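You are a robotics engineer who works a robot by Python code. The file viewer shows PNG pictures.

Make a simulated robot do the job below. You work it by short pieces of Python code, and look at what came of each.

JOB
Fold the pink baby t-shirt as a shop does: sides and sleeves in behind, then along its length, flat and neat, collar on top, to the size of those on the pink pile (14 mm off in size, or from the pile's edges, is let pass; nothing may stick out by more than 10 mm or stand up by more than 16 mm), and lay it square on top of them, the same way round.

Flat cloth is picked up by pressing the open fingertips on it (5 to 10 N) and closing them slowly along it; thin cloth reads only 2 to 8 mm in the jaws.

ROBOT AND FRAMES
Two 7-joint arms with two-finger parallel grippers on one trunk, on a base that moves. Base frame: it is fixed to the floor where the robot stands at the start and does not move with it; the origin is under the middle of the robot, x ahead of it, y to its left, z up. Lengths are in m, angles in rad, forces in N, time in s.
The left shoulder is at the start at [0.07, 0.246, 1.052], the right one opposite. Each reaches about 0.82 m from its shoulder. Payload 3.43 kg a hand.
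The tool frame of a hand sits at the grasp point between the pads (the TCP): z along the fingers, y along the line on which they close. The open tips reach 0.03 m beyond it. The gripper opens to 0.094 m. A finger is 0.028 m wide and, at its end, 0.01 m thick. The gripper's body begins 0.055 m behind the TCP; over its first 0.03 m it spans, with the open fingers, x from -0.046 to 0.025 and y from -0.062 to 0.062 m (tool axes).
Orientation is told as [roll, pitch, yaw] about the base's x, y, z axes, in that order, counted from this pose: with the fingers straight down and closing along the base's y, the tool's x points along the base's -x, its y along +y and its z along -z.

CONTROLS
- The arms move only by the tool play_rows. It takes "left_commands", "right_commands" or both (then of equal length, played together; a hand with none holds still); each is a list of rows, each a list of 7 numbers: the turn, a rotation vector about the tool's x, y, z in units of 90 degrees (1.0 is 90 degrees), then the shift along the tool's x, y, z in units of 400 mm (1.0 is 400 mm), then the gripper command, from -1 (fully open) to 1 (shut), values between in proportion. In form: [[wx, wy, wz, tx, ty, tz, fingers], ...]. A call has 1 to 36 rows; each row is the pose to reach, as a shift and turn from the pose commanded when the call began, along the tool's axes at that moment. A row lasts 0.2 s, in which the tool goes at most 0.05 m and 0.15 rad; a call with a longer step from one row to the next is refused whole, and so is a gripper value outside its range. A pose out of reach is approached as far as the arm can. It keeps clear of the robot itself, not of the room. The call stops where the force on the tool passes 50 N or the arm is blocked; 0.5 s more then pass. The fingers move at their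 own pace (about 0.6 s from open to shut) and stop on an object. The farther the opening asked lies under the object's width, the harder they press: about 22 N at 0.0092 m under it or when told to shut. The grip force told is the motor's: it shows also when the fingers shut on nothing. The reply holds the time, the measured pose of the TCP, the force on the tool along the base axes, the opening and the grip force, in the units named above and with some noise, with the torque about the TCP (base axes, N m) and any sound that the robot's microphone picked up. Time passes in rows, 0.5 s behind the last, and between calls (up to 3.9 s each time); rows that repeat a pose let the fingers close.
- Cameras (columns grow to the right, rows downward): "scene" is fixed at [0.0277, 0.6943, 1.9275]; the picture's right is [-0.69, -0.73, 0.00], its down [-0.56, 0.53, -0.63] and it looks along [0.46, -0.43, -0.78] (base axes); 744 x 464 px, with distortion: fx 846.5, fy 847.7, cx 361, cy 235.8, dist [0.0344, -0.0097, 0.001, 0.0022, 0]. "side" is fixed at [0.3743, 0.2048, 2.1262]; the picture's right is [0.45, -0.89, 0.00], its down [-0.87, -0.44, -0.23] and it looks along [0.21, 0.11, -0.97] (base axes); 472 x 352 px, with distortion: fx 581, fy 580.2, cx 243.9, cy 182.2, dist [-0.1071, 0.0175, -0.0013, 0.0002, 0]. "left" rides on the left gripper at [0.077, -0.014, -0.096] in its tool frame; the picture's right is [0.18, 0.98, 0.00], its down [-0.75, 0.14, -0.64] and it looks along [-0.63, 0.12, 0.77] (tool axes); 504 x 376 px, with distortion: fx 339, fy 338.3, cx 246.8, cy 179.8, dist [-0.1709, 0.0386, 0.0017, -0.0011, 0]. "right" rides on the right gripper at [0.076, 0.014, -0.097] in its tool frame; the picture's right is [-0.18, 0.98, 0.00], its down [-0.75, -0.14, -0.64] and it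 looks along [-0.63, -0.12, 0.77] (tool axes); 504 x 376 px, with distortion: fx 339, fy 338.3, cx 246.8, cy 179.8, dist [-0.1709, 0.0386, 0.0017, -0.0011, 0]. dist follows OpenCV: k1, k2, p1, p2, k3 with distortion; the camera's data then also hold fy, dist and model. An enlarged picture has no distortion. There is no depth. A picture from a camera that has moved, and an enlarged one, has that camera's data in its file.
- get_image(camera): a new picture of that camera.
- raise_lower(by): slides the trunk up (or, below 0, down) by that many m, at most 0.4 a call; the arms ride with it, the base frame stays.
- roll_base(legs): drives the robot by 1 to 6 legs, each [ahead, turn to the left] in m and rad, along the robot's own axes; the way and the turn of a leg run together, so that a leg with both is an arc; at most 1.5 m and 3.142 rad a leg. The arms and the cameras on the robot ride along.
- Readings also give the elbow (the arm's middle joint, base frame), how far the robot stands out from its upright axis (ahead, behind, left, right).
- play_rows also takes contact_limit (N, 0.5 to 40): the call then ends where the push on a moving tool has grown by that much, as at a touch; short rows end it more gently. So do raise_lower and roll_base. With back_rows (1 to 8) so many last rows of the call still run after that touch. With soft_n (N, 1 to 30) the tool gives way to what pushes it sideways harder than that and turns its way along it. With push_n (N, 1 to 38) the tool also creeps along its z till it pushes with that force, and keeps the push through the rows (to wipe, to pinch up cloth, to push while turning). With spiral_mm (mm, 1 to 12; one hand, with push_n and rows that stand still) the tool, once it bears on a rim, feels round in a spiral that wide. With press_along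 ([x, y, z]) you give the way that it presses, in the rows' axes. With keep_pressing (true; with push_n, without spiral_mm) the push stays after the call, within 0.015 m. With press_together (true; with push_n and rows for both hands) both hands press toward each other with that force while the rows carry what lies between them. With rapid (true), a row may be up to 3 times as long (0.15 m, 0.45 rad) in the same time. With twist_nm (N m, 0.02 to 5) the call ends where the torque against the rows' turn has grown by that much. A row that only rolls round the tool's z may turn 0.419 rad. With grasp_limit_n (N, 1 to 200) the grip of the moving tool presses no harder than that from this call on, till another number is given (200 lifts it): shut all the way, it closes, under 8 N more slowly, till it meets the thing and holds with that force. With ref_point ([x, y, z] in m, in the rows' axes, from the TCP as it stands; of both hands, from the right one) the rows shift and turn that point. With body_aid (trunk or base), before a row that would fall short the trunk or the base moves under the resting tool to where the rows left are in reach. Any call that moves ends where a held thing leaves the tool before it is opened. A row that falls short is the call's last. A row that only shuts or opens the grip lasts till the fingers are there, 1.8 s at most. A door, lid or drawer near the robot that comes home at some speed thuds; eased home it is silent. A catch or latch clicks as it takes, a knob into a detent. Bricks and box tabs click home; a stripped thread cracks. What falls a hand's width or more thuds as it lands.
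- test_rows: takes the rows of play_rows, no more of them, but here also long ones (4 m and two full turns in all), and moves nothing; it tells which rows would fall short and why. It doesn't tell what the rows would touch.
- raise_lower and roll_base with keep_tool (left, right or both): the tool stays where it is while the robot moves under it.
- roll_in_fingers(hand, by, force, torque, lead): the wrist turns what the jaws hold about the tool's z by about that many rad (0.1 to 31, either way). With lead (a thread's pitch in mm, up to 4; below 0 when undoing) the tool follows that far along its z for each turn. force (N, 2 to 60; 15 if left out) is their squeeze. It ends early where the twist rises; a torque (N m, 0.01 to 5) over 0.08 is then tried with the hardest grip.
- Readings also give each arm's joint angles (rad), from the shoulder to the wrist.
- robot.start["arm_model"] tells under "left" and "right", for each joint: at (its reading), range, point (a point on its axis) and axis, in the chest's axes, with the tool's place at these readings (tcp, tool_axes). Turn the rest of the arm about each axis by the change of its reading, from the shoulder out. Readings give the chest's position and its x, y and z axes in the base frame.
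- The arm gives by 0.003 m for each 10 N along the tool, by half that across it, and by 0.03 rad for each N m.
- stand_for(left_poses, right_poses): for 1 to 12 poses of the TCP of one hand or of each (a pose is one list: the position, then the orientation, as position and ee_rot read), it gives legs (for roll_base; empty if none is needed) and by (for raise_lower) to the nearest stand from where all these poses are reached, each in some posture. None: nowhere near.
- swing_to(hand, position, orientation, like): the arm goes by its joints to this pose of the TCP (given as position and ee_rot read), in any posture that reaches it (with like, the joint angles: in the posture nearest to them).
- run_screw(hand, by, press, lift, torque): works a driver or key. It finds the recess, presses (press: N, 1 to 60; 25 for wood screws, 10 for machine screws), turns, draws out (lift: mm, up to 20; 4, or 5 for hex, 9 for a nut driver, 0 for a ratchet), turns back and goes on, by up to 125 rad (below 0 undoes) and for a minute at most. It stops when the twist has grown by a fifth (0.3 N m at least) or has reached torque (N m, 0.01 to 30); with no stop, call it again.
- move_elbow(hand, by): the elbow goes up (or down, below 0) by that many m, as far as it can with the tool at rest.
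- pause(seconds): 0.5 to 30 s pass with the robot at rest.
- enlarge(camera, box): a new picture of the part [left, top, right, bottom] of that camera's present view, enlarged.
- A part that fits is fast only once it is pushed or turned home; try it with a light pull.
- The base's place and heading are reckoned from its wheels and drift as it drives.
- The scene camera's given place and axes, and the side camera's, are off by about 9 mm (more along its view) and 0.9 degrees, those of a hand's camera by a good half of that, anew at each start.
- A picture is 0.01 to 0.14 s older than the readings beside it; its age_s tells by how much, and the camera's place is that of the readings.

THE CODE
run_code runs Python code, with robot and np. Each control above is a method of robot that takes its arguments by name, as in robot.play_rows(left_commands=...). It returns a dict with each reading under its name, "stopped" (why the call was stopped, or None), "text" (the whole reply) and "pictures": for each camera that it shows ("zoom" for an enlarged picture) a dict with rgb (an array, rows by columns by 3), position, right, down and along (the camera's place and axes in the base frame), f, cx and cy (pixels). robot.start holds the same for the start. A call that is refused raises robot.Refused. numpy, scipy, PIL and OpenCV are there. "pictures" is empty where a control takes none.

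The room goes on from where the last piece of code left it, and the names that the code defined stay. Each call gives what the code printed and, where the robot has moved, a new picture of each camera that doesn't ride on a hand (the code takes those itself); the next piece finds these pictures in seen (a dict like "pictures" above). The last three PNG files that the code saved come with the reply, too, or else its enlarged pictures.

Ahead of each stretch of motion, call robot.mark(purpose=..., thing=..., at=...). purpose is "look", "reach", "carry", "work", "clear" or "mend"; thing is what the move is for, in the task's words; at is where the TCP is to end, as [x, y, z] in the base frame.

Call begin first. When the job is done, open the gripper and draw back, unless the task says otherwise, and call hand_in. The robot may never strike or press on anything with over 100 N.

Request:
begin()

```text
The code runs in /workdir/runs/start0.
clock: 0.0
left_position: [0.3656, 0.4592, 1.0775]
left_ee_rot: [0.002, 0.0, -0.002]
left_contact_force: [0.0, 0.0, 0.0]
left_ft_torque: [0.0, 0.0, 0.0]
left_grip_width: 0.0939
left_grip_force: 0.1
left_joint angles: [2.812, -0.298, -0.948, 1.855, 0.93, -1.611, -0.532]
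left_elbow: [0.178, 0.184, 1.315]
right_position: [0.4241, 0.0034, 1.2027]
right_ee_rot: [0.002, -0.002, 0.0]
right_contact_force: [0.0, 0.0, 0.0]
right_ft_torque: [0.0, 0.0, 0.0]
right_grip_width: 0.0939
right_grip_force: 0.0
right_joint angles: [2.435, 0.164, 1.426, 1.189, 1.463, 2.402, -2.96]
right_elbow: [0.262, -0.265, 1.27]
trunk travel left (down, up): [-0.632, 0.208]
robot x, y, heading: [0.0046, 0.0032, 0.002]
stands out: [0.48, 0.27, 0.52, 0.34]
chest position: [0.0001, 0.0001, 1.0519]
chest axes: [[1.0, 0.0, -0.0002], [0.0, 1.0, -0.0001], [0.0002, 0.0001, 1.0]]
at 0 s; pictures: scene, side
```

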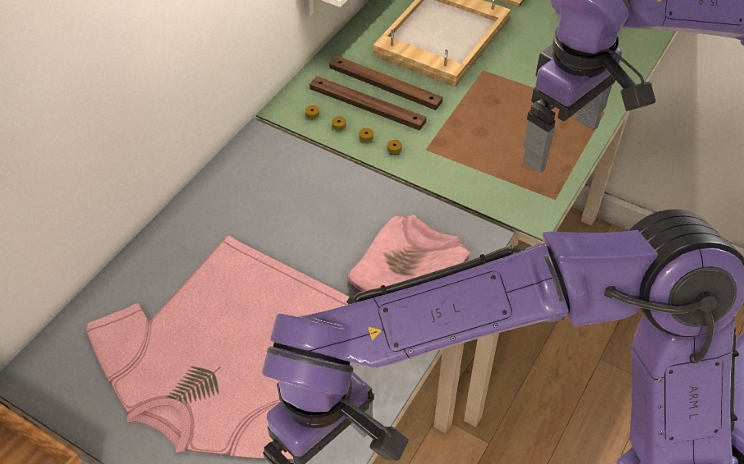

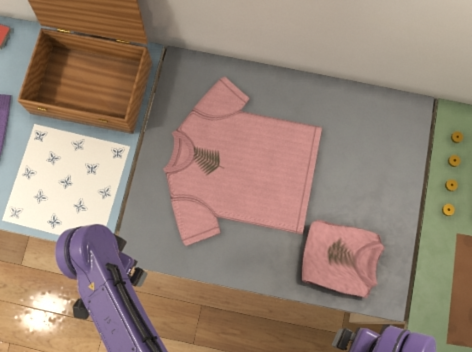

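```python
import pprint
print({k:v for k,v in robot.start.items() if k not in('pictures','text','arm_model')})
pprint.pprint(robot.start['arm_model'])
for k,p in robot.start['pictures'].items(): print(k,{a:b for a,b in p.items() if a!='rgb'})
from PIL import Image
a=robot.enlarge(camera='side',box=[140,55,340,260])
b=robot.enlarge(camera='side',box=[285,205,400,310])
c=robot.enlarge(camera='scene',box=[335,195,485,310])
for x in (a,b,c):
    p=x['pictures']['zoom']; print(p['rgb'].shape,{a:b for a,b in p.items() if a!='rgb'})
```

```text
{'stopped': None, 'clock': 0.0, 'left_position': [0.3656, 0.4592, 1.0775], 'left_ee_rot': [0.002, 0.0, -0.002], 'left_contact_force': [0.0, 0.0, 0.0], 'left_ft_torque': [0.0, 0.0, 0.0], 'left_grip_width': 0.0939, 'left_grip_force': 0.1, 'left_joint angles': [2.812, -0.298, -0.948, 1.855, 0.93, -1.611, -0.532], 'left_elbow': [0.178, 0.184, 1.315], 'right_position': [0.4241, 0.0034, 1.2027], 'right_ee_rot': [0.002, -0.002, 0.0], 'right_contact_force': [0.0, 0.0, 0.0], 'right_ft_torque': [0.0, 0.0, 0.0], 'right_grip_width': 0.0939, 'right_grip_force': 0.0, 'right_joint angles': [2.435, 0.164, 1.426, 1.189, 1.463, 2.402, -2.96], 'right_elbow': [0.262, -0.265, 1.27], 'trunk travel left (down, up)': [-0.632, 0.208], 'robot x, y, heading': [0.0046, 0.0032, 0.002], 'stands out': [0.48, 0.27, 0.52, 0.34], 'chest position': [0.0001, 0.0001, 1.0519], 'chest axes': [[1.0, 0.0, -0.0002], [0.0, 1.0, -0.0001], [0.0002, 0.0001, 1.0]]}
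{'left': {'at': [2.8119,
                 -0.29863,
                 -0.94702,
                 1.85581,
                 0.93061,
                 -1.61094,
                 -0.53285],
          'axis': [[0.0, -1.0, -0.0001],
                   [-0.9462, 0.0, 0.3236],
                   [-0.3093, 0.2943, -0.9043],
                   [-0.7124, 0.5582, 0.4254],
                   [-0.5175, -0.8272, 0.2187],
                   [0.4388, -0.7471, 0.4993],
                   [-0.0003, -0.0014, 1.0]],
          'point': [[0.0698, 0.177, 0.0001],
                    [0.0698, 0.2462, 0.0001],
                    [0.0967, 0.2206, 0.0786],
                    [0.1781, 0.184, 0.263],
                    [0.2475, 0.2706, 0.2656],
                    [0.3652, 0.4588, 0.2159],
                    [0.3653, 0.4588, 0.1609]],
          'range': [[-1.15192, 2.96706],
                    [-0.40143, 2.56563],
                    [-2.56563, 2.56563],
                    [0.03491, 2.51327],
                    [-2.86234, 2.86234],
                    [-2.86234, 2.86234],
                    [-3.00197, 3.00197]],
          'slides': [False, False, False, False, False, False, False],
          'tcp': [0.3653, 0.459, 0.0259],
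          'tool_axes': [[-1.0, 0.0014, -0.0003],
                        [0.0014, 1.0, 0.0014],
                        [0.0003, 0.0014, -1.0]]},
 'right': {'at': [2.43439,
                  0.16406,
                  1.42611,
                  1.18874,
                  1.46276,
                  2.40227,
                  -2.96008],
           'axis': [[0.0, -1.0, -0.0001],
                    [0.7603, 0.0, -0.6496],
                    [0.6409, -0.1633, 0.7501],
                    [-0.7371, 0.1421, 0.6607],
                    [0.4379, 0.845, 0.3068],
                    [-0.1552, 0.8531, -0.4981],
                    [0.0013, 0.0027, -1.0]],
           'point': [[0.0698, -0.1771, 0.0001],
                     [0.0698, -0.2464, 0.0001],
                     [0.1255, -0.2605, 0.0652],
                     [0.2618, -0.2647, 0.2181],
                     [0.3239, -0.1895, 0.2713],
                     [0.4235, 0.0027, 0.341],
                     [0.4236, 0.0028, 0.286]],
           'range': [[-1.15192, 2.96706],
                     [-0.40143, 2.56563],
                     [-2.56563, 2.56563],
                     [0.03491, 2.51327],
                     [-2.86234, 2.86234],
                     [-2.86234, 2.86234],
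                     [-3.00197, 3.00197]],
           'slides': [False, False, False, False, False, False, False],
           'tcp': [0.4237, 0.0032, 0.151],
           'tool_axes': [[-1.0, 0.0005, -0.0013],
                         [0.0005, 1.0, 0.0027],
                         [0.0013, 0.0027, -1.0]]}}
scene {'position': array([0.0277, 0.6943, 1.9275]), 'right': array([-0.6867, -0.727 ,  0.    ]), 'down': array([-0.5641,  0.5329, -0.6307]), 'along': array([ 0.4585, -0.4331, -0.776 ]), 'f': 846.5, 'cx': 361.0, 'cy': 235.8, 'fy': 847.7, 'dist': array([ 0.0344, -0.0097,  0.001 ,  0.0022,  0.    ]), 'model': 'radial', 'age_s': 0.045}
right {'position': array([0.3473, 0.0166, 1.2978]), 'right': array([0.1844, 0.9828, 0.0017]), 'down': array([ 0.7531, -0.1424,  0.6423]), 'along': array([ 0.6315, -0.1172, -0.7665]), 'f': 339.0, 'cx': 246.8, 'cy': 179.8, 'fy': 338.3, 'dist': array([-0.1709,  0.0386,  0.0017, -0.0011,  0.    ]), 'model': 'radial', 'age_s': 0.035}
left {'position': array([0.2889, 0.445 , 1.1741]), 'right': array([-1.830e-01,  9.832e-01,  5.000e-04]), 'down': array([0.754 , 0.14  , 0.6418]), 'along': array([ 0.6309,  0.1178, -0.7669]), 'f': 339.0, 'cx': 246.8, 'cy': 179.8, 'fy': 338.3, 'dist': array([-0.1709,  0.0386,  0.0017, -0.0011,  0.    ]), 'model': 'radial', 'age_s': 0.026}
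side {'position': array([0.3743, 0.2048, 2.1262]), 'right': array([ 0.4522, -0.8919,  0.    ]), 'down': array([-0.8675, -0.4398, -0.2325]), 'along': array([ 0.2074,  0.1052, -0.9726]), 'f': 581.0, 'cx': 243.9, 'cy': 182.2, 'fy': 580.2, 'dist': array([-0.1071,  0.0175, -0.0013,  0.0002,  0.    ]), 'model': 'radial', 'age_s': 0.031}
(351, 472, 3) {'position': array([0.3743, 0.2048, 2.1262]), 'right': array([ 0.4522, -0.8919,  0.    ]), 'down': array([-0.8675, -0.4398, -0.2325]), 'along': array([ 0.2074,  0.1052, -0.9726]), 'f': 985.7, 'cx': 242.7, 'cy': 217.6, 'age_s': 0.031}
(351, 472, 3) {'position': array([0.3743, 0.2048, 2.1262]), 'right': array([ 0.4522, -0.8919,  0.    ]), 'down': array([-0.8675, -0.4398, -0.2325]), 'along': array([ 0.2074,  0.1052, -0.9726]), 'f': 1905.9, 'cx': -91.1, 'cy': -75.1, 'age_s': 0.031}
(462, 744, 3) {'position': array([0.0277, 0.6943, 1.9275]), 'right': array([-0.6867, -0.727 ,  0.    ]), 'down': array([-0.5641,  0.5329, -0.6307]), 'along': array([ 0.4585, -0.4331, -0.776 ]), 'f': 3404.1, 'cx': 175.4, 'cy': 163.9, 'age_s': 0.045}
at 0 s; pictures: 002_zoom.png, 003_zoom.png, 004_zoom.png
```

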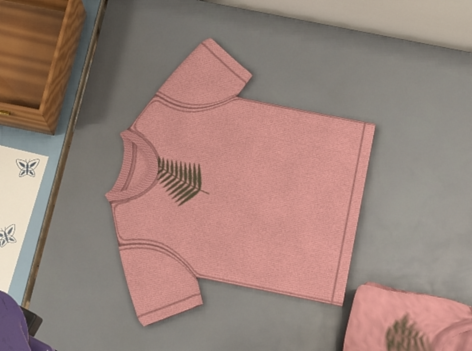

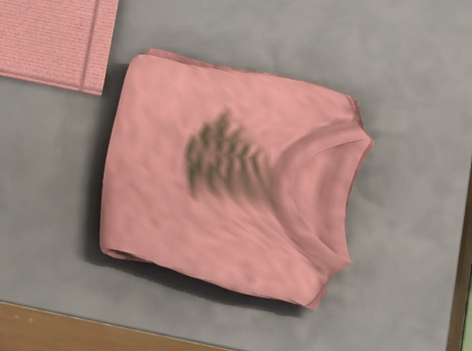

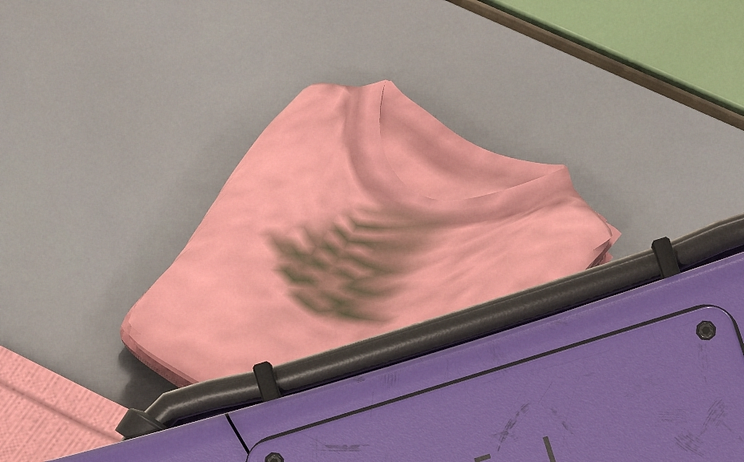

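```python
import cv2
def save(p,name,s=1):
    im=Image.fromarray(p['rgb'].astype(np.uint8))
    if s!=1: im=im.resize((int(im.width*s),int(im.height*s)),Image.LANCZOS)
    im.save(name)
L0=robot.get_image(camera='left')['pictures']['left']
R0=robot.get_image(camera='right')['pictures']['right']
S0=robot.start['pictures']['side']; C0=robot.start['pictures']['scene']
save(L0,'l.png',2); save(R0,'r.png',2); save(S0,'s.png',3)
```

```text
at 0 s; pictures: l.png, r.png, s.png
```

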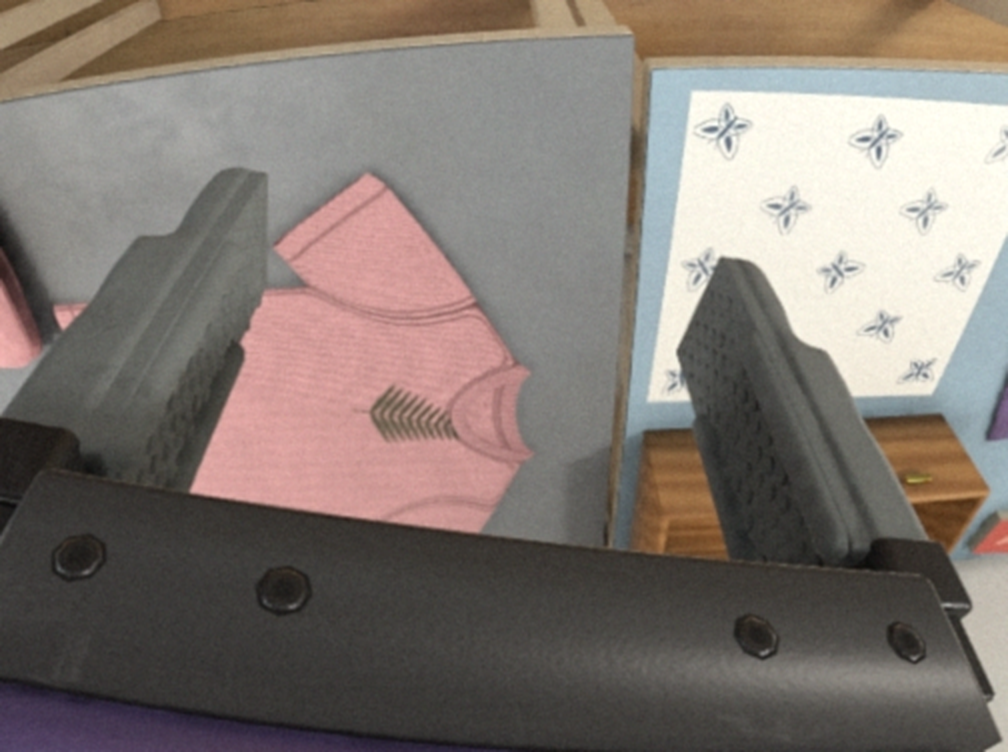

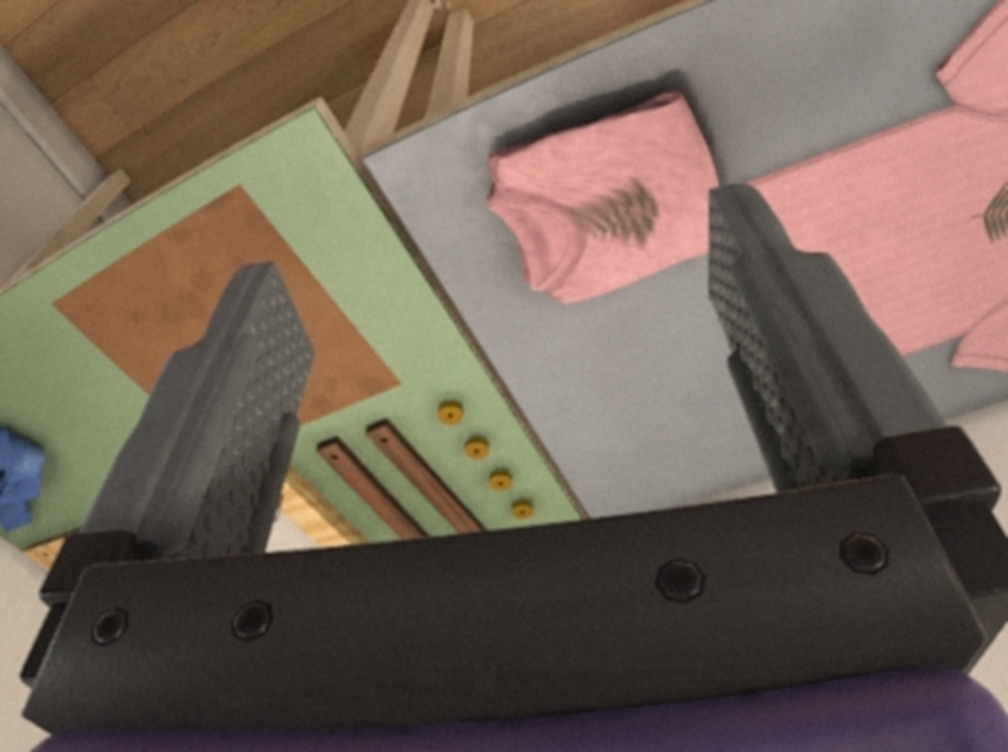

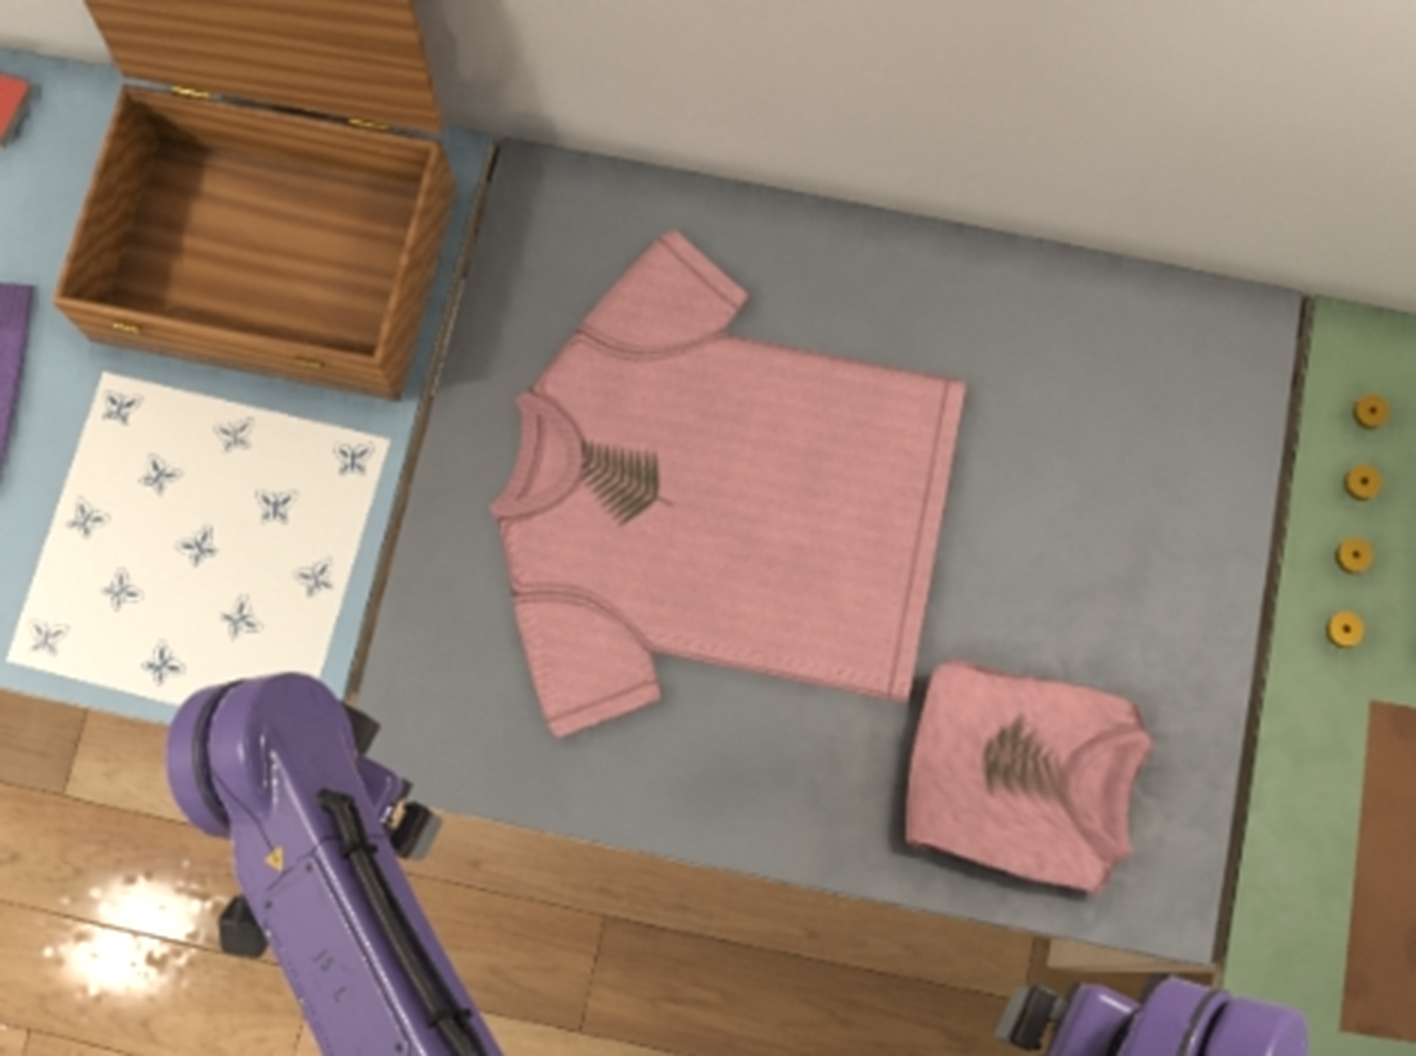

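```python
from scipy.spatial.transform import Rotation as Rot
from scipy.optimize import least_squares
def K(p): return np.array([[p['f'],0,p['cx']],[0,p.get('fy',p['f']),p['cy']],[0,0,1.]])
def D(p): return np.array(p['dist'],float) if 'dist' in p and p['dist'] is not None else np.zeros(5)
def RM(p): return np.array([p['right'],p['down'],p['along']],float)
def ray(p,uv):
    n=cv2.undistortPointsIter(np.array(uv,float).reshape(-1,1,2),K(p),D(p),None,None,(3,100,1e-10)).reshape(-1,2)
    d=np.c_[n,np.ones(len(n))]@RM(p); return d/np.linalg.norm(d,axis=1)[:,None]
def onz(p,uv,z):
    d=ray(p,uv); o=np.array(p['position']); return o+d*((z-o[2])/d[:,2])[:,None]
def proj(p,X):
    X=np.array(X,float).reshape(-1,3); c=(X-np.array(p['position']))@RM(p).T
    return cv2.projectPoints(c,np.zeros(3),np.zeros(3),K(p),D(p))[0].reshape(-1,2)
def tri(obs):
    A=np.zeros((3,3));b=np.zeros(3)
    for p,uv in obs:
        d=ray(p,[uv])[0];M=np.eye(3)-np.outer(d,d);A+=M;b+=M@np.array(p['position'])
    X=np.linalg.solve(A,b); return X,[np.round(proj(p,X)[0]-uv,1) for p,uv in obs]
s=lambda u,v:(S0,((u+.5)/3-.5,(v+.5)/3-.5)); l=lambda u,v:(L0,((u+.5)/2-.5,(v+.5)/2-.5)); r=lambda u,v:(R0,((u+.5)/2-.5,(v+.5)/2-.5)); c=lambda u,v:(C0,(u,v))
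pts={'near sleeve top':[s(557,738),l(368,173)],
'near sleeve bot':[s(661,697),l(275,247),r(936,74)],
'far sleeve top':[s(675,230),c(86,324)],
'far sleeve bot':[s(748,296),c(138,304),r(952,364)],
'far hem':[s(966,382),c(228,236)],
'near hem':[s(908,700),l(53,306)],
'collar near':[s(492,510),l(531,372),c(183,452)],
'collar far':[s(524,394),l(532,457),c(128,418)],
'k1':[s(1372,410),c(312,111),r(522,510)],
'k4':[s(1346,628),c(394.5,146),r(450,412)],
'tab near right':[s(1213,962),c(514,232),r(364,158)],
'tab far right':[s(1305,295),c(255,119)],
'paper':[s(389,439),l(648,402)],
'brown':[s(1371,701),c(427,149),r(401,384)],
'pile collar near':[s(1131,853),r(487,203),c(335+564/4.02,195+164/4.02)],
}
for k,o in pts.items():
    X,e=tri(o);print(k,X.round(4),e)
```

```text
near sleeve top [0.4635 0.4012 0.8058] [array([-0.5, -0.8]), array([-1.4, -1.2])]
near sleeve bot [0.536  0.3422 0.7857] [array([ 2.7, -2.2]), array([-0.4, -1.2]), array([ 2.9, -3.8])]
far sleeve top [0.8699 0.5073 0.7985] [array([0.7, 2.7]), array([-4.4, -1.2])]
far sleeve bot [0.8527 0.424  0.7912] [array([3.4, 1.9]), array([-4.7, -2. ]), array([ 2.5, -3. ])]
far hem [0.8545 0.2377 0.8055] [array([0.7, 3.5]), array([-4.9, -1.4])]
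near hem [0.6117 0.1732 0.7913] [array([0. , 0.1]), array([0.2, 0.2])]
collar near [0.5877 0.5253 0.8124] [array([-0.7,  3.7]), array([-1.3, -2.8]), array([-7.8, -4.6])]
collar far [0.687  0.5502 0.803 ] [array([-0.,  3.]), array([-0.2, -1.3]), array([-5.6, -3. ])]
k1 [ 0.9818 -0.0667  0.8109] [array([1.8, 3.5]), array([-3.8,  0.5]), array([0.8, 0.8])]
k4 [ 0.8035 -0.1121  0.8164] [array([1. , 3.9]), array([-4.5, -0.3]), array([0.3, 0.5])]
tab near right [ 0.526  -0.1187  0.8126] [array([0.2, 3.4]), array([-7. , -2.7]), array([-1.7, -3. ])]
tab far right [1.05   0.0212 0.8049] [array([0.6, 3.4]), array([-4.3, -1.4])]
paper [0.6124 0.6279 0.8045] [array([1.5, 0.4]), array([2.4, 0.3])]
brown [ 0.7592 -0.1514  0.8147] [array([0.6, 4.1]), array([-5.1, -0.7]), array([-0.2,  0.4])]
pile collar near [ 0.5547 -0.0277  0.862 ] [array([1. , 8.9]), array([-0.8, -4.9]), array([-14.3,  -6.1])]
at 0 s; pictures: none, as the robot has not moved
```

```python
a=robot.enlarge(camera='scene',box=[105,360,235,460])
b=robot.enlarge(camera='scene',box=[70,290,190,390])
c_=robot.enlarge(camera='right',box=[230,25,380,165])
```

```text
at 0 s; pictures: 007_zoom.png, 008_zoom.png, 009_zoom.png
```

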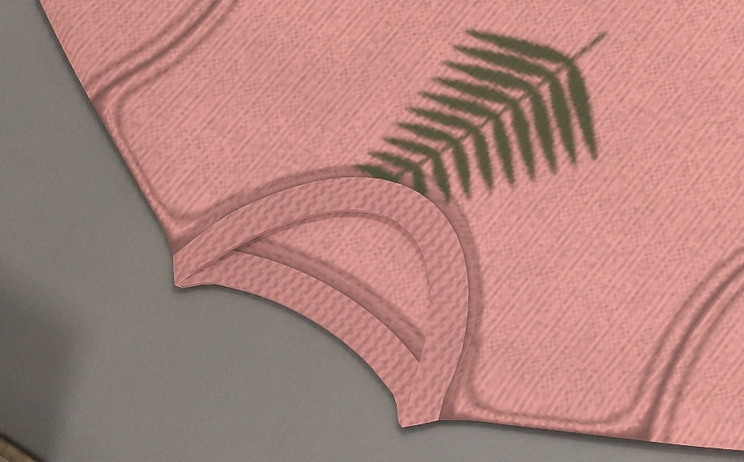

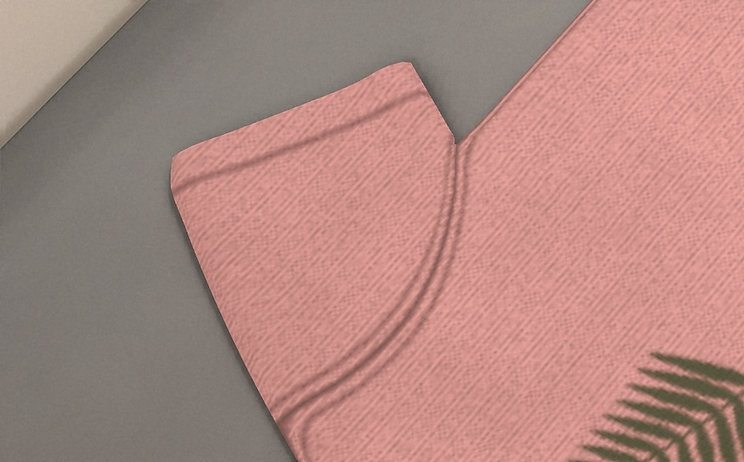

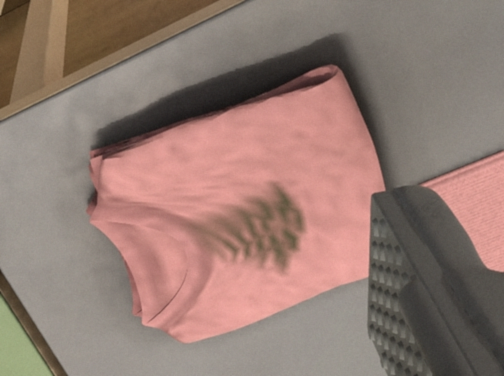

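```python
def mosaic(cam,box,n=(2,2),scale=3):
    # undistorted, sharp mosaic of enlarged tiles; returns a picture dict
    l_,t_,r_,b_=box; tiles=[]
    for i in range(n[0]):
        for j in range(n[1]):
            w=(r_-l_)/n[0];h=(b_-t_)/n[1]
            W_,H_={'side':(472,352),'scene':(744,464)}.get(cam,(504,376))
            bb=[max(0,l_+i*w-6),max(0,t_+j*h-6),min(W_,l_+(i+1)*w+6),min(H_,t_+(j+1)*h+6)]
            tiles.append(robot.enlarge(camera=cam,box=[int(x) for x in bb])['pictures']['zoom'])
    f0={'side':581,'scene':846.5}.get(cam,339); c0={'side':(243.9,182.2),'scene':(361,235.8)}.get(cam,(246.8,179.8))
    f=f0*scale; cx=(c0[0]-l_)*scale; cy=(c0[1]-t_)*scale
    W=int((r_-l_)*scale);H=int((b_-t_)*scale); out=np.zeros((H,W,3),np.float32); wt=np.zeros((H,W),np.float32)
    u,v=np.meshgrid(np.arange(W),np.arange(H))
    for t in tiles:
        mu=((u-cx)/f*t['f']+t['cx']).astype(np.float32); mv=((v-cy)/f*t['f']+t['cy']).astype(np.float32)
        h,w=t['rgb'].shape[:2]
        ww=np.clip(np.minimum(np.minimum(mu,w-1-mu),np.minimum(mv,h-1-mv)),0,30)
        out+=cv2.remap(t['rgb'].astype(np.float32),mu,mv,cv2.INTER_LINEAR)*ww[...,None]; wt+=ww
    p={k:tiles[0][k] for k in('position','right','down','along')}
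    p.update(rgb=(out/np.maximum(wt,1e-6)[...,None]).astype(np.uint8),f=f,cx=cx,cy=cy); return p
SM=mosaic('side',[0,0,472,352],(3,3),3); save(SM,'sm.png')
CM=mosaic('scene',[0,0,744,464],(2,2),2); save(CM,'cm.png')
```

```text
at 0 s; pictures: sm.png, cm.png
```

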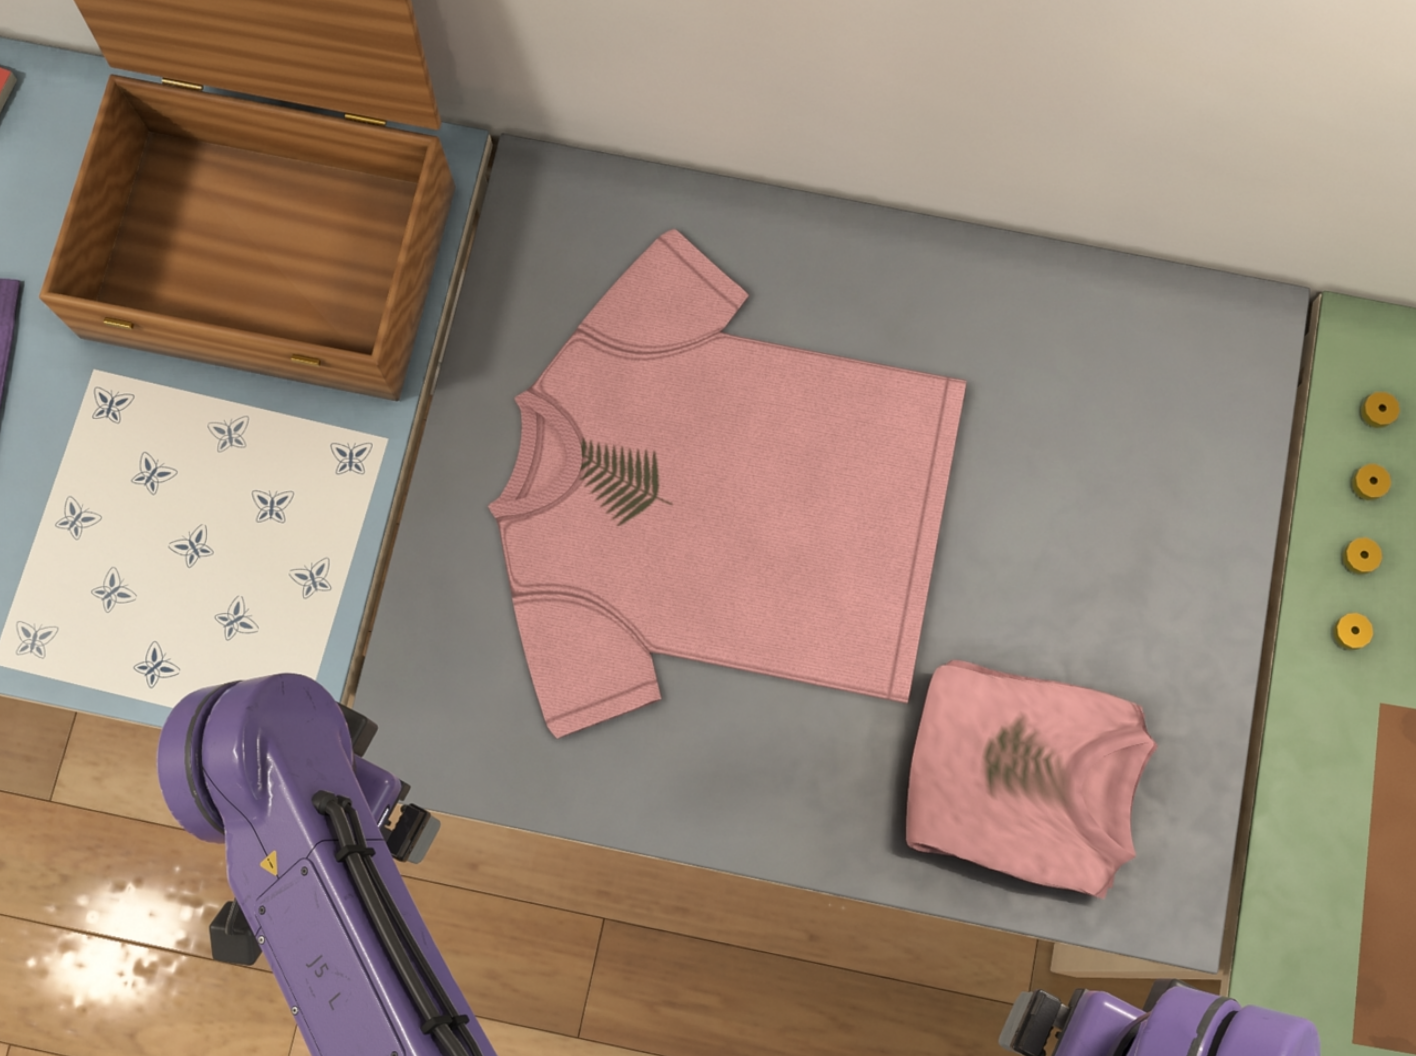

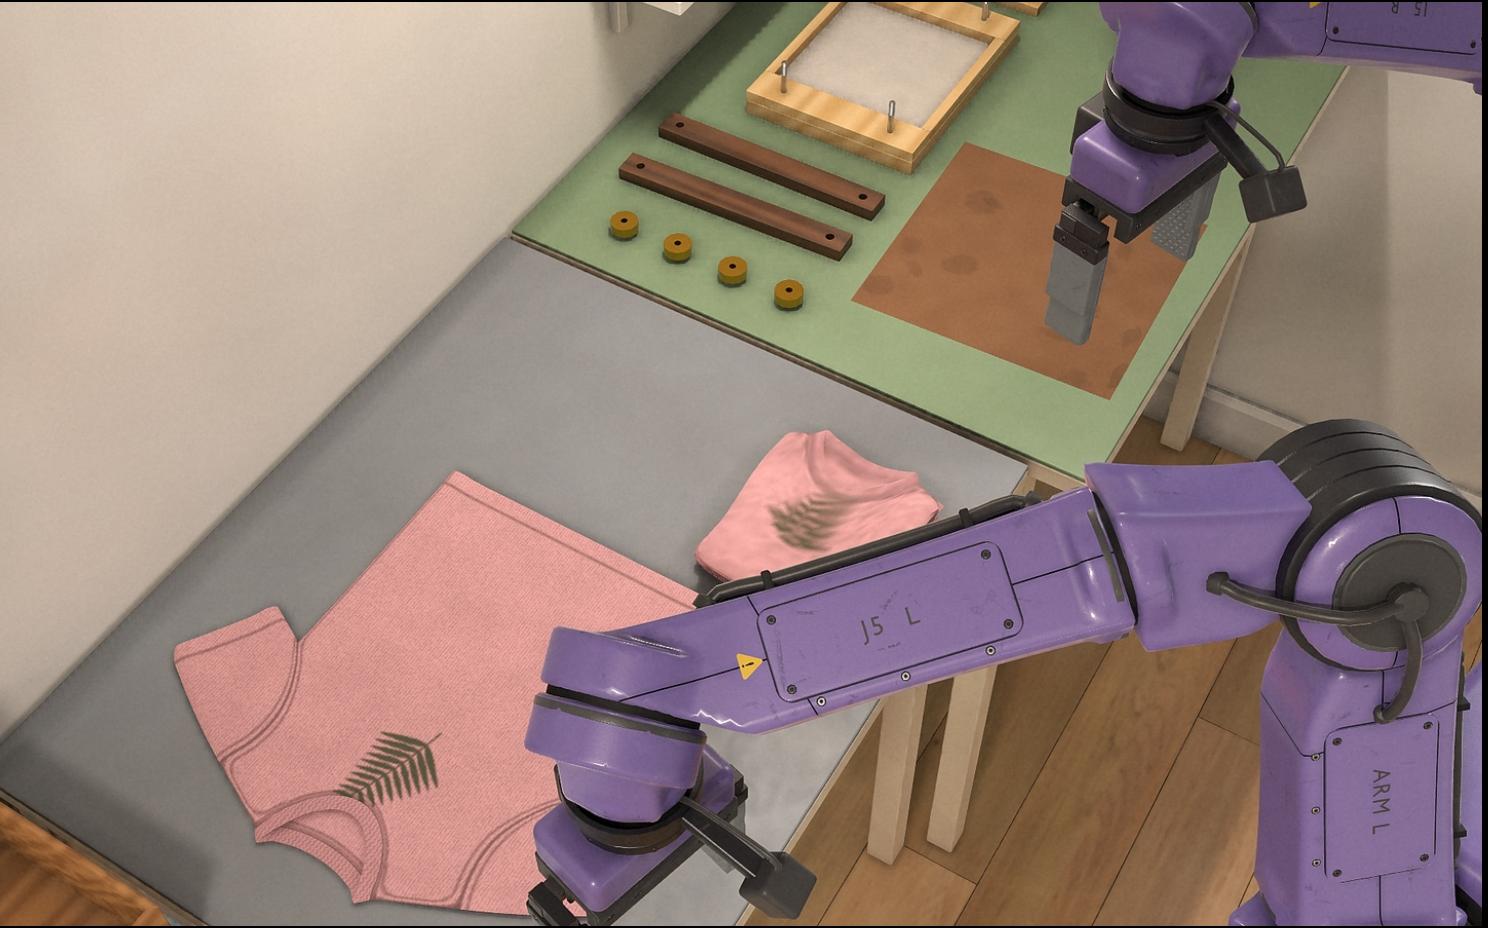

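```python
LM=mosaic('left',[0,0,504,376],(2,2),2.5); save(LM,'lm.png')
RM_=mosaic('right',[0,0,504,376],(2,2),2.5); save(RM_,'rm.png')
```

```text
at 0 s; pictures: lm.png, rm.png
```

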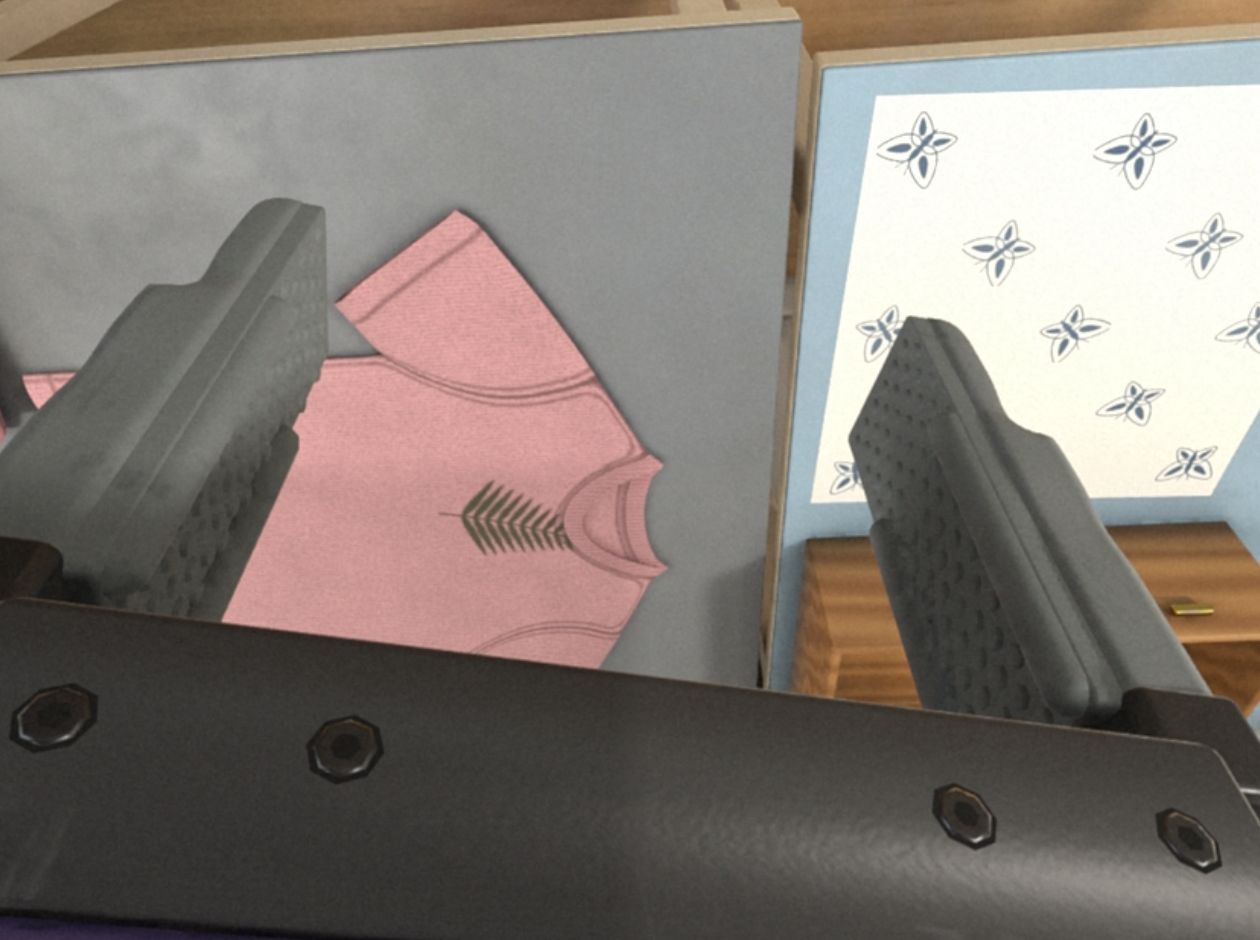

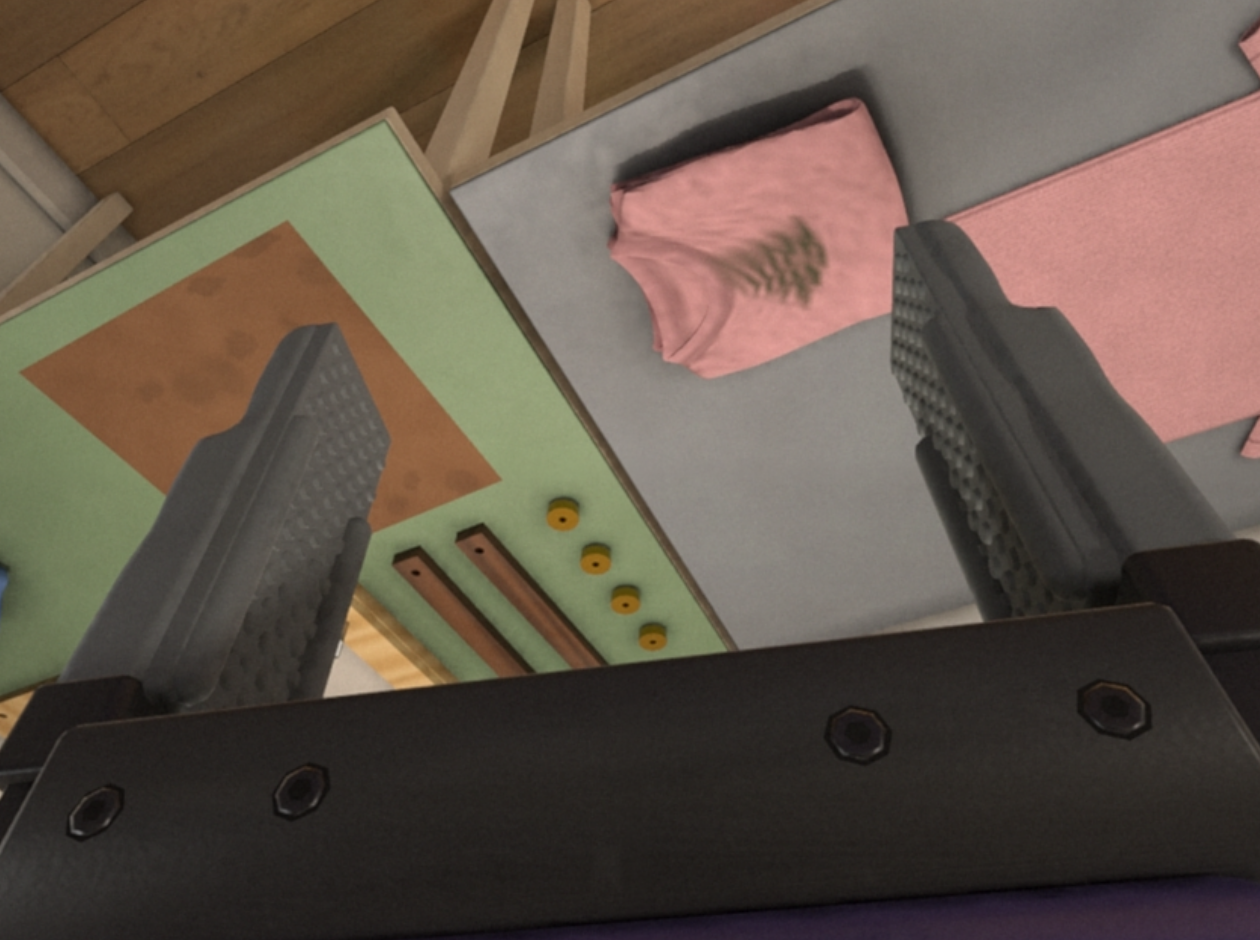

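```python
cams={'s':SM,'c':CM,'l':LM,'r':RM_}
# name: (dz above table or None, obs)
OB={
'nst':(0.003,{'s':(557,739),'l':(458,210)}),
'nsb':(0.003,{'s':(661,698),'l':(335,304),'r':(1240,39)}),
'fst':(0.003,{'s':(675,228),'c':(173,653)}),
'fsb':(0.003,{'s':(749,295),'c':(276,605),'r':(1242,454)}),
'fh':(0.003,{'s':(966,381),'c':(456,470)}),
'nh':(0.003,{'s':(908,702),'l':(22,375)}),
'cn':(0.003,{'s':(489,509),'l':(664,466),'c':(354,903)}),
'cf':(0.003,{'s':(516,398),'l':(668,569),'c':(256,841)}),
'stem':(0.004,{'s':(672,504),'l':(439,513),'c':(442,733)}),
'nap':(0.003,{'s':(651,650),'l':(383,356)}),
'fap':(0.003,{'s':(722,333),'c':(301,642)}),
'k1':('k',{'s':(1382,408),'c':(624,220.5),'r':(653,642)}),
'k2':('k',{'s':(1373,481),'c':(677.5,243),'r':(625.5,605)}),
'k3':('k',{'s':(1364,555),'c':(732.5,266.5),'r':(595.5,564)}),
'k4':('k',{'s':(1355,630),'c':(789,290),'r':(562.5,519.5)}),
'tnr':(0,{'s':(1218,972),'c':(1027,465),'r':(451,190)}),
'tfr':(0,{'s':(1310,289),'c':(507,237)}),
'pap':(0,{'s':(388,438),'l':(811,503)}),
'pap2':(0,{'s':(94,370),'l':(1211,494)}),
'b1':(0,{'s':(1380,703),'c':(851,300),'r':(502,480)}),
'b2':(0,{'s':(1353,1043),'c':(1110,400),'r':(287,220)}),
'bf1':(0,{'s':(155,664),'l':(920,149)}),
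'bf2':(0,{'s':(36,638),'l':(1139,150)}),
'bf3':(0,{'s':(236,620),'l':(1001,251)}),
'bf4':(0,{'s':(113,592),'l':(1208,244)}),
'bf5':(0,{'s':(193,546),'l':(1073,331)}),
'h1':(None,{'c':(829.5,236.5),'r':(479,551)}),
'h2':(None,{'c':(863,196.5),'r':(415.5,573)}),
'pcn':(None,{'s':(1134,857),'c':(917,472),'r':(608,247)}),
'pcf':(None,{'s':(1156,745),'c':(827,430),'r':(664,361)}),
}
def adj(p,x):
    q=dict(p); R=Rot.from_rotvec(x[:3]).as_matrix()
    for k in('right','down','along'): q[k]=R@np.array(p[k])
    q['position']=np.array(p['position'])+x[3:6]; return q
def toolR(rpy): return Rot.from_euler('xyz',rpy).as_matrix()@np.diag([-1.,1,-1])
st=robot.start
def tool2base(h,X,rd=st): return np.array(rd[h+'_position'])+np.array(X)@toolR(rd[h+'_ee_rot']).T
for h,p in(('left',LM),('right',RM_)):
    print(h,proj(p,tool2base(h,[[x,y,.03] for y in(-.047,.047) for x in(.014,.01,-.01,-.014)])).round(0).tolist())
print(proj(CM,tool2base('right',[[x,y,.03] for y in(-.047,.057) for x in(.014,-.014)])).round(0).tolist())
names=list(OB)
def unpack(x):
    cc={k:adj(cams[k],x[6*i:6*i+6]) for i,k in enumerate('sclr')}
    return cc,x[24],x[25],x[26:].reshape(-1,3)
def res(x,extra=None):
    cc,zt,zk,P=unpack(x); r=[]
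    for i,k in enumerate('sclr'):
        f=1 if k in'sc' else .55
        r+=list(x[6*i:6*i+3]/(np.radians(.55)*f))+list(x[6*i+3:6*i+6]/(.006*f))
    for n,X in zip(names,P):
        dz,o=OB[n]
        if dz=='k': r.append((X[2]-zk)/.0005)
        elif dz is not None: r.append((X[2]-zt-dz)/.001)
        for k,uv in o.items(): r+=list((proj(cc[k],X)[0]-uv)/1.5)
    if extra: r+=extra(cc,zt)
    return np.array(r)
x0=np.r_[np.zeros(24),.8,.81,np.concatenate([tri([(cams[k],uv) for k,uv in OB[n][1].items()])[0] for n in names])]
sol=least_squares(res,x0,loss='soft_l1'); cc,zt,zk,P=unpack(sol.x)
print(zt,zk,sol.cost); print(np.c_[np.degrees(sol.x[:24].reshape(4,6)[:,:3]),1000*sol.x[:24].reshape(4,6)[:,3:]].round(2))
cov=np.linalg.inv(sol.jac.T@sol.jac); print('sd',np.sqrt(np.diag(cov))[24:32])
for n,X in zip(names,P): print(n,X.round(4),{k:(proj(cc[k],X)[0]-uv).round(1).tolist() for k,uv in OB[n][1].items()})
```

```text
left [[338.0, 203.0], [339.0, 226.0], [341.0, 332.0], [342.0, 350.0], [904.0, 301.0], [895.0, 321.0], [853.0, 411.0], [845.0, 428.0]]
right [[334.0, 304.0], [343.0, 324.0], [385.0, 415.0], [392.0, 432.0], [905.0, 206.0], [904.0, 230.0], [901.0, 336.0], [900.0, 355.0]]
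[[1151.0, 264.0], [1116.0, 241.0], [1046.0, 345.0], [1011.0, 321.0]]
0.7775986481173616 0.7916026786163635 217.56453894274264
[[-0.06 -0.43 -0.24 -0.42 -0.66  3.24]
 [ 0.82 -0.45 -0.01  9.55 -3.13 -1.67]
 [-0.4   0.19  0.57  0.41  1.22 -1.75]
 [ 0.09 -0.01 -0.05 -2.17 -0.11  1.25]]
sd [0.00479512 0.00516199 0.00327511 0.00306424 0.00488005 0.00341912
 0.00308515 0.0047485 ]
nst [0.475  0.4011 0.7805] {'s': [-1.3, -1.3], 'l': [-0.9, -0.3]}
nsb [0.5395 0.3421 0.7809] {'s': [0.4, -0.2], 'l': [0.4, -0.6], 'r': [-0.1, 0.2]}
fst [0.8952 0.5142 0.7802] {'s': [-2.2, 0.3], 'c': [0.2, -3.9]}
fsb [0.8714 0.4305 0.7808] {'s': [0.8, -0.9], 'c': [0.6, 1.6], 'r': [0.1, 0.1]}
fh [0.883  0.2377 0.7809] {'s': [1.6, 0.8], 'c': [-1.6, 1.2]}
nh [0.6218 0.1681 0.7805] {'s': [0.1, 1.7], 'l': [0.3, 0.9]}
cn [0.6145 0.5367 0.7808] {'s': [-1.0, -2.4], 'l': [-0.6, -1.3], 'c': [0.2, -0.3]}
cf [0.7052 0.5607 0.7806] {'s': [-0.5, -0.3], 'l': [-0.4, 0.0], 'c': [0.2, 0.1]}
stem [0.6821 0.4053 0.7816] {'s': [0.5, 0.8], 'l': [0.4, 0.3], 'c': [-0.3, -0.0]}
nap [0.5689 0.3671 0.7803] {'s': [-0.7, 0.5], 'l': [-0.4, 0.7]}
fap [0.8299 0.4357 0.7804] {'s': [-0.4, 0.9], 'c': [-0.6, -0.9]}
k1 [ 1.0093 -0.0713  0.7916] {'s': [0.2, 0.1], 'c': [0.3, 0.5], 'r': [0.4, 0.8]}
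k2 [ 0.9491 -0.0874  0.7916] {'s': [0.3, -0.2], 'c': [0.4, 0.5], 'r': [0.3, 0.2]}
k3 [ 0.889  -0.1034  0.7916] {'s': [0.2, -0.2], 'c': [0.3, 0.2], 'r': [0.2, -0.0]}
k4 [ 0.8295 -0.1196  0.7916] {'s': [0.3, -0.1], 'c': [-0.1, 0.0], 'r': [0.1, -0.4]}
tnr [ 0.5427 -0.1273  0.7775] {'s': [-1.0, -0.2], 'c': [0.2, -0.1], 'r': [-0.6, 0.4]}
tfr [1.0855 0.0175 0.7776] {'s': [0.2, 0.6], 'c': [-0.7, -0.1]}
pap [0.6296 0.637  0.7777] {'s': [0.6, -0.2], 'l': [0.4, -0.3]}
pap2 [0.5724 0.8803 0.7777] {'s': [0.4, -0.4], 'l': [0.2, -0.4]}
b1 [ 0.7889 -0.1621  0.7777] {'s': [0.3, -0.1], 'c': [-0.1, 0.0], 'r': [0.1, -0.3]}
b2 [ 0.541  -0.2382  0.7776] {'s': [0.0, -0.6], 'c': [-0.9, -0.9], 'r': [-0.5, -1.5]}
bf1 [0.4046 0.6116 0.7774] {'s': [120.7, 33.9], 'l': [1.6, 1.0]}
bf2 [0.3853 0.7121 0.7772] {'s': [116.4, 24.7], 'l': [1.5, 1.3]}
bf3 [0.4445 0.6717 0.7778] {'s': [-0.9, -0.8], 'l': [-0.6, -0.5]}
bf4 [0.4205 0.7708 0.778 ] {'s': [-1.5, -1.4], 'l': [-1.0, -0.9]}
bf5 [0.4806 0.7324 0.7776] {'s': [-0.5, -0.1], 'l': [-0.3, -0.0]}
h1 [ 0.8547 -0.2     0.7905] {'c': [-0.0, -0.1], 'r': [0.0, -0.1]}
h2 [ 0.8702 -0.2631  0.7919] {'c': [-0.0, 0.2], 'r': [-0.1, 0.1]}
pcn [ 0.5883 -0.0331  0.8044] {'s': [0.6, 0.9], 'c': [0.4, 3.0], 'r': [0.7, 1.9]}
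pcf [ 0.6734 -0.0112  0.8116] {'s': [-0.9, -2.5], 'c': [0.7, -1.8], 'r': [-0.5, -1.3]}
at 0 s; pictures: none, as the robot has not moved
```

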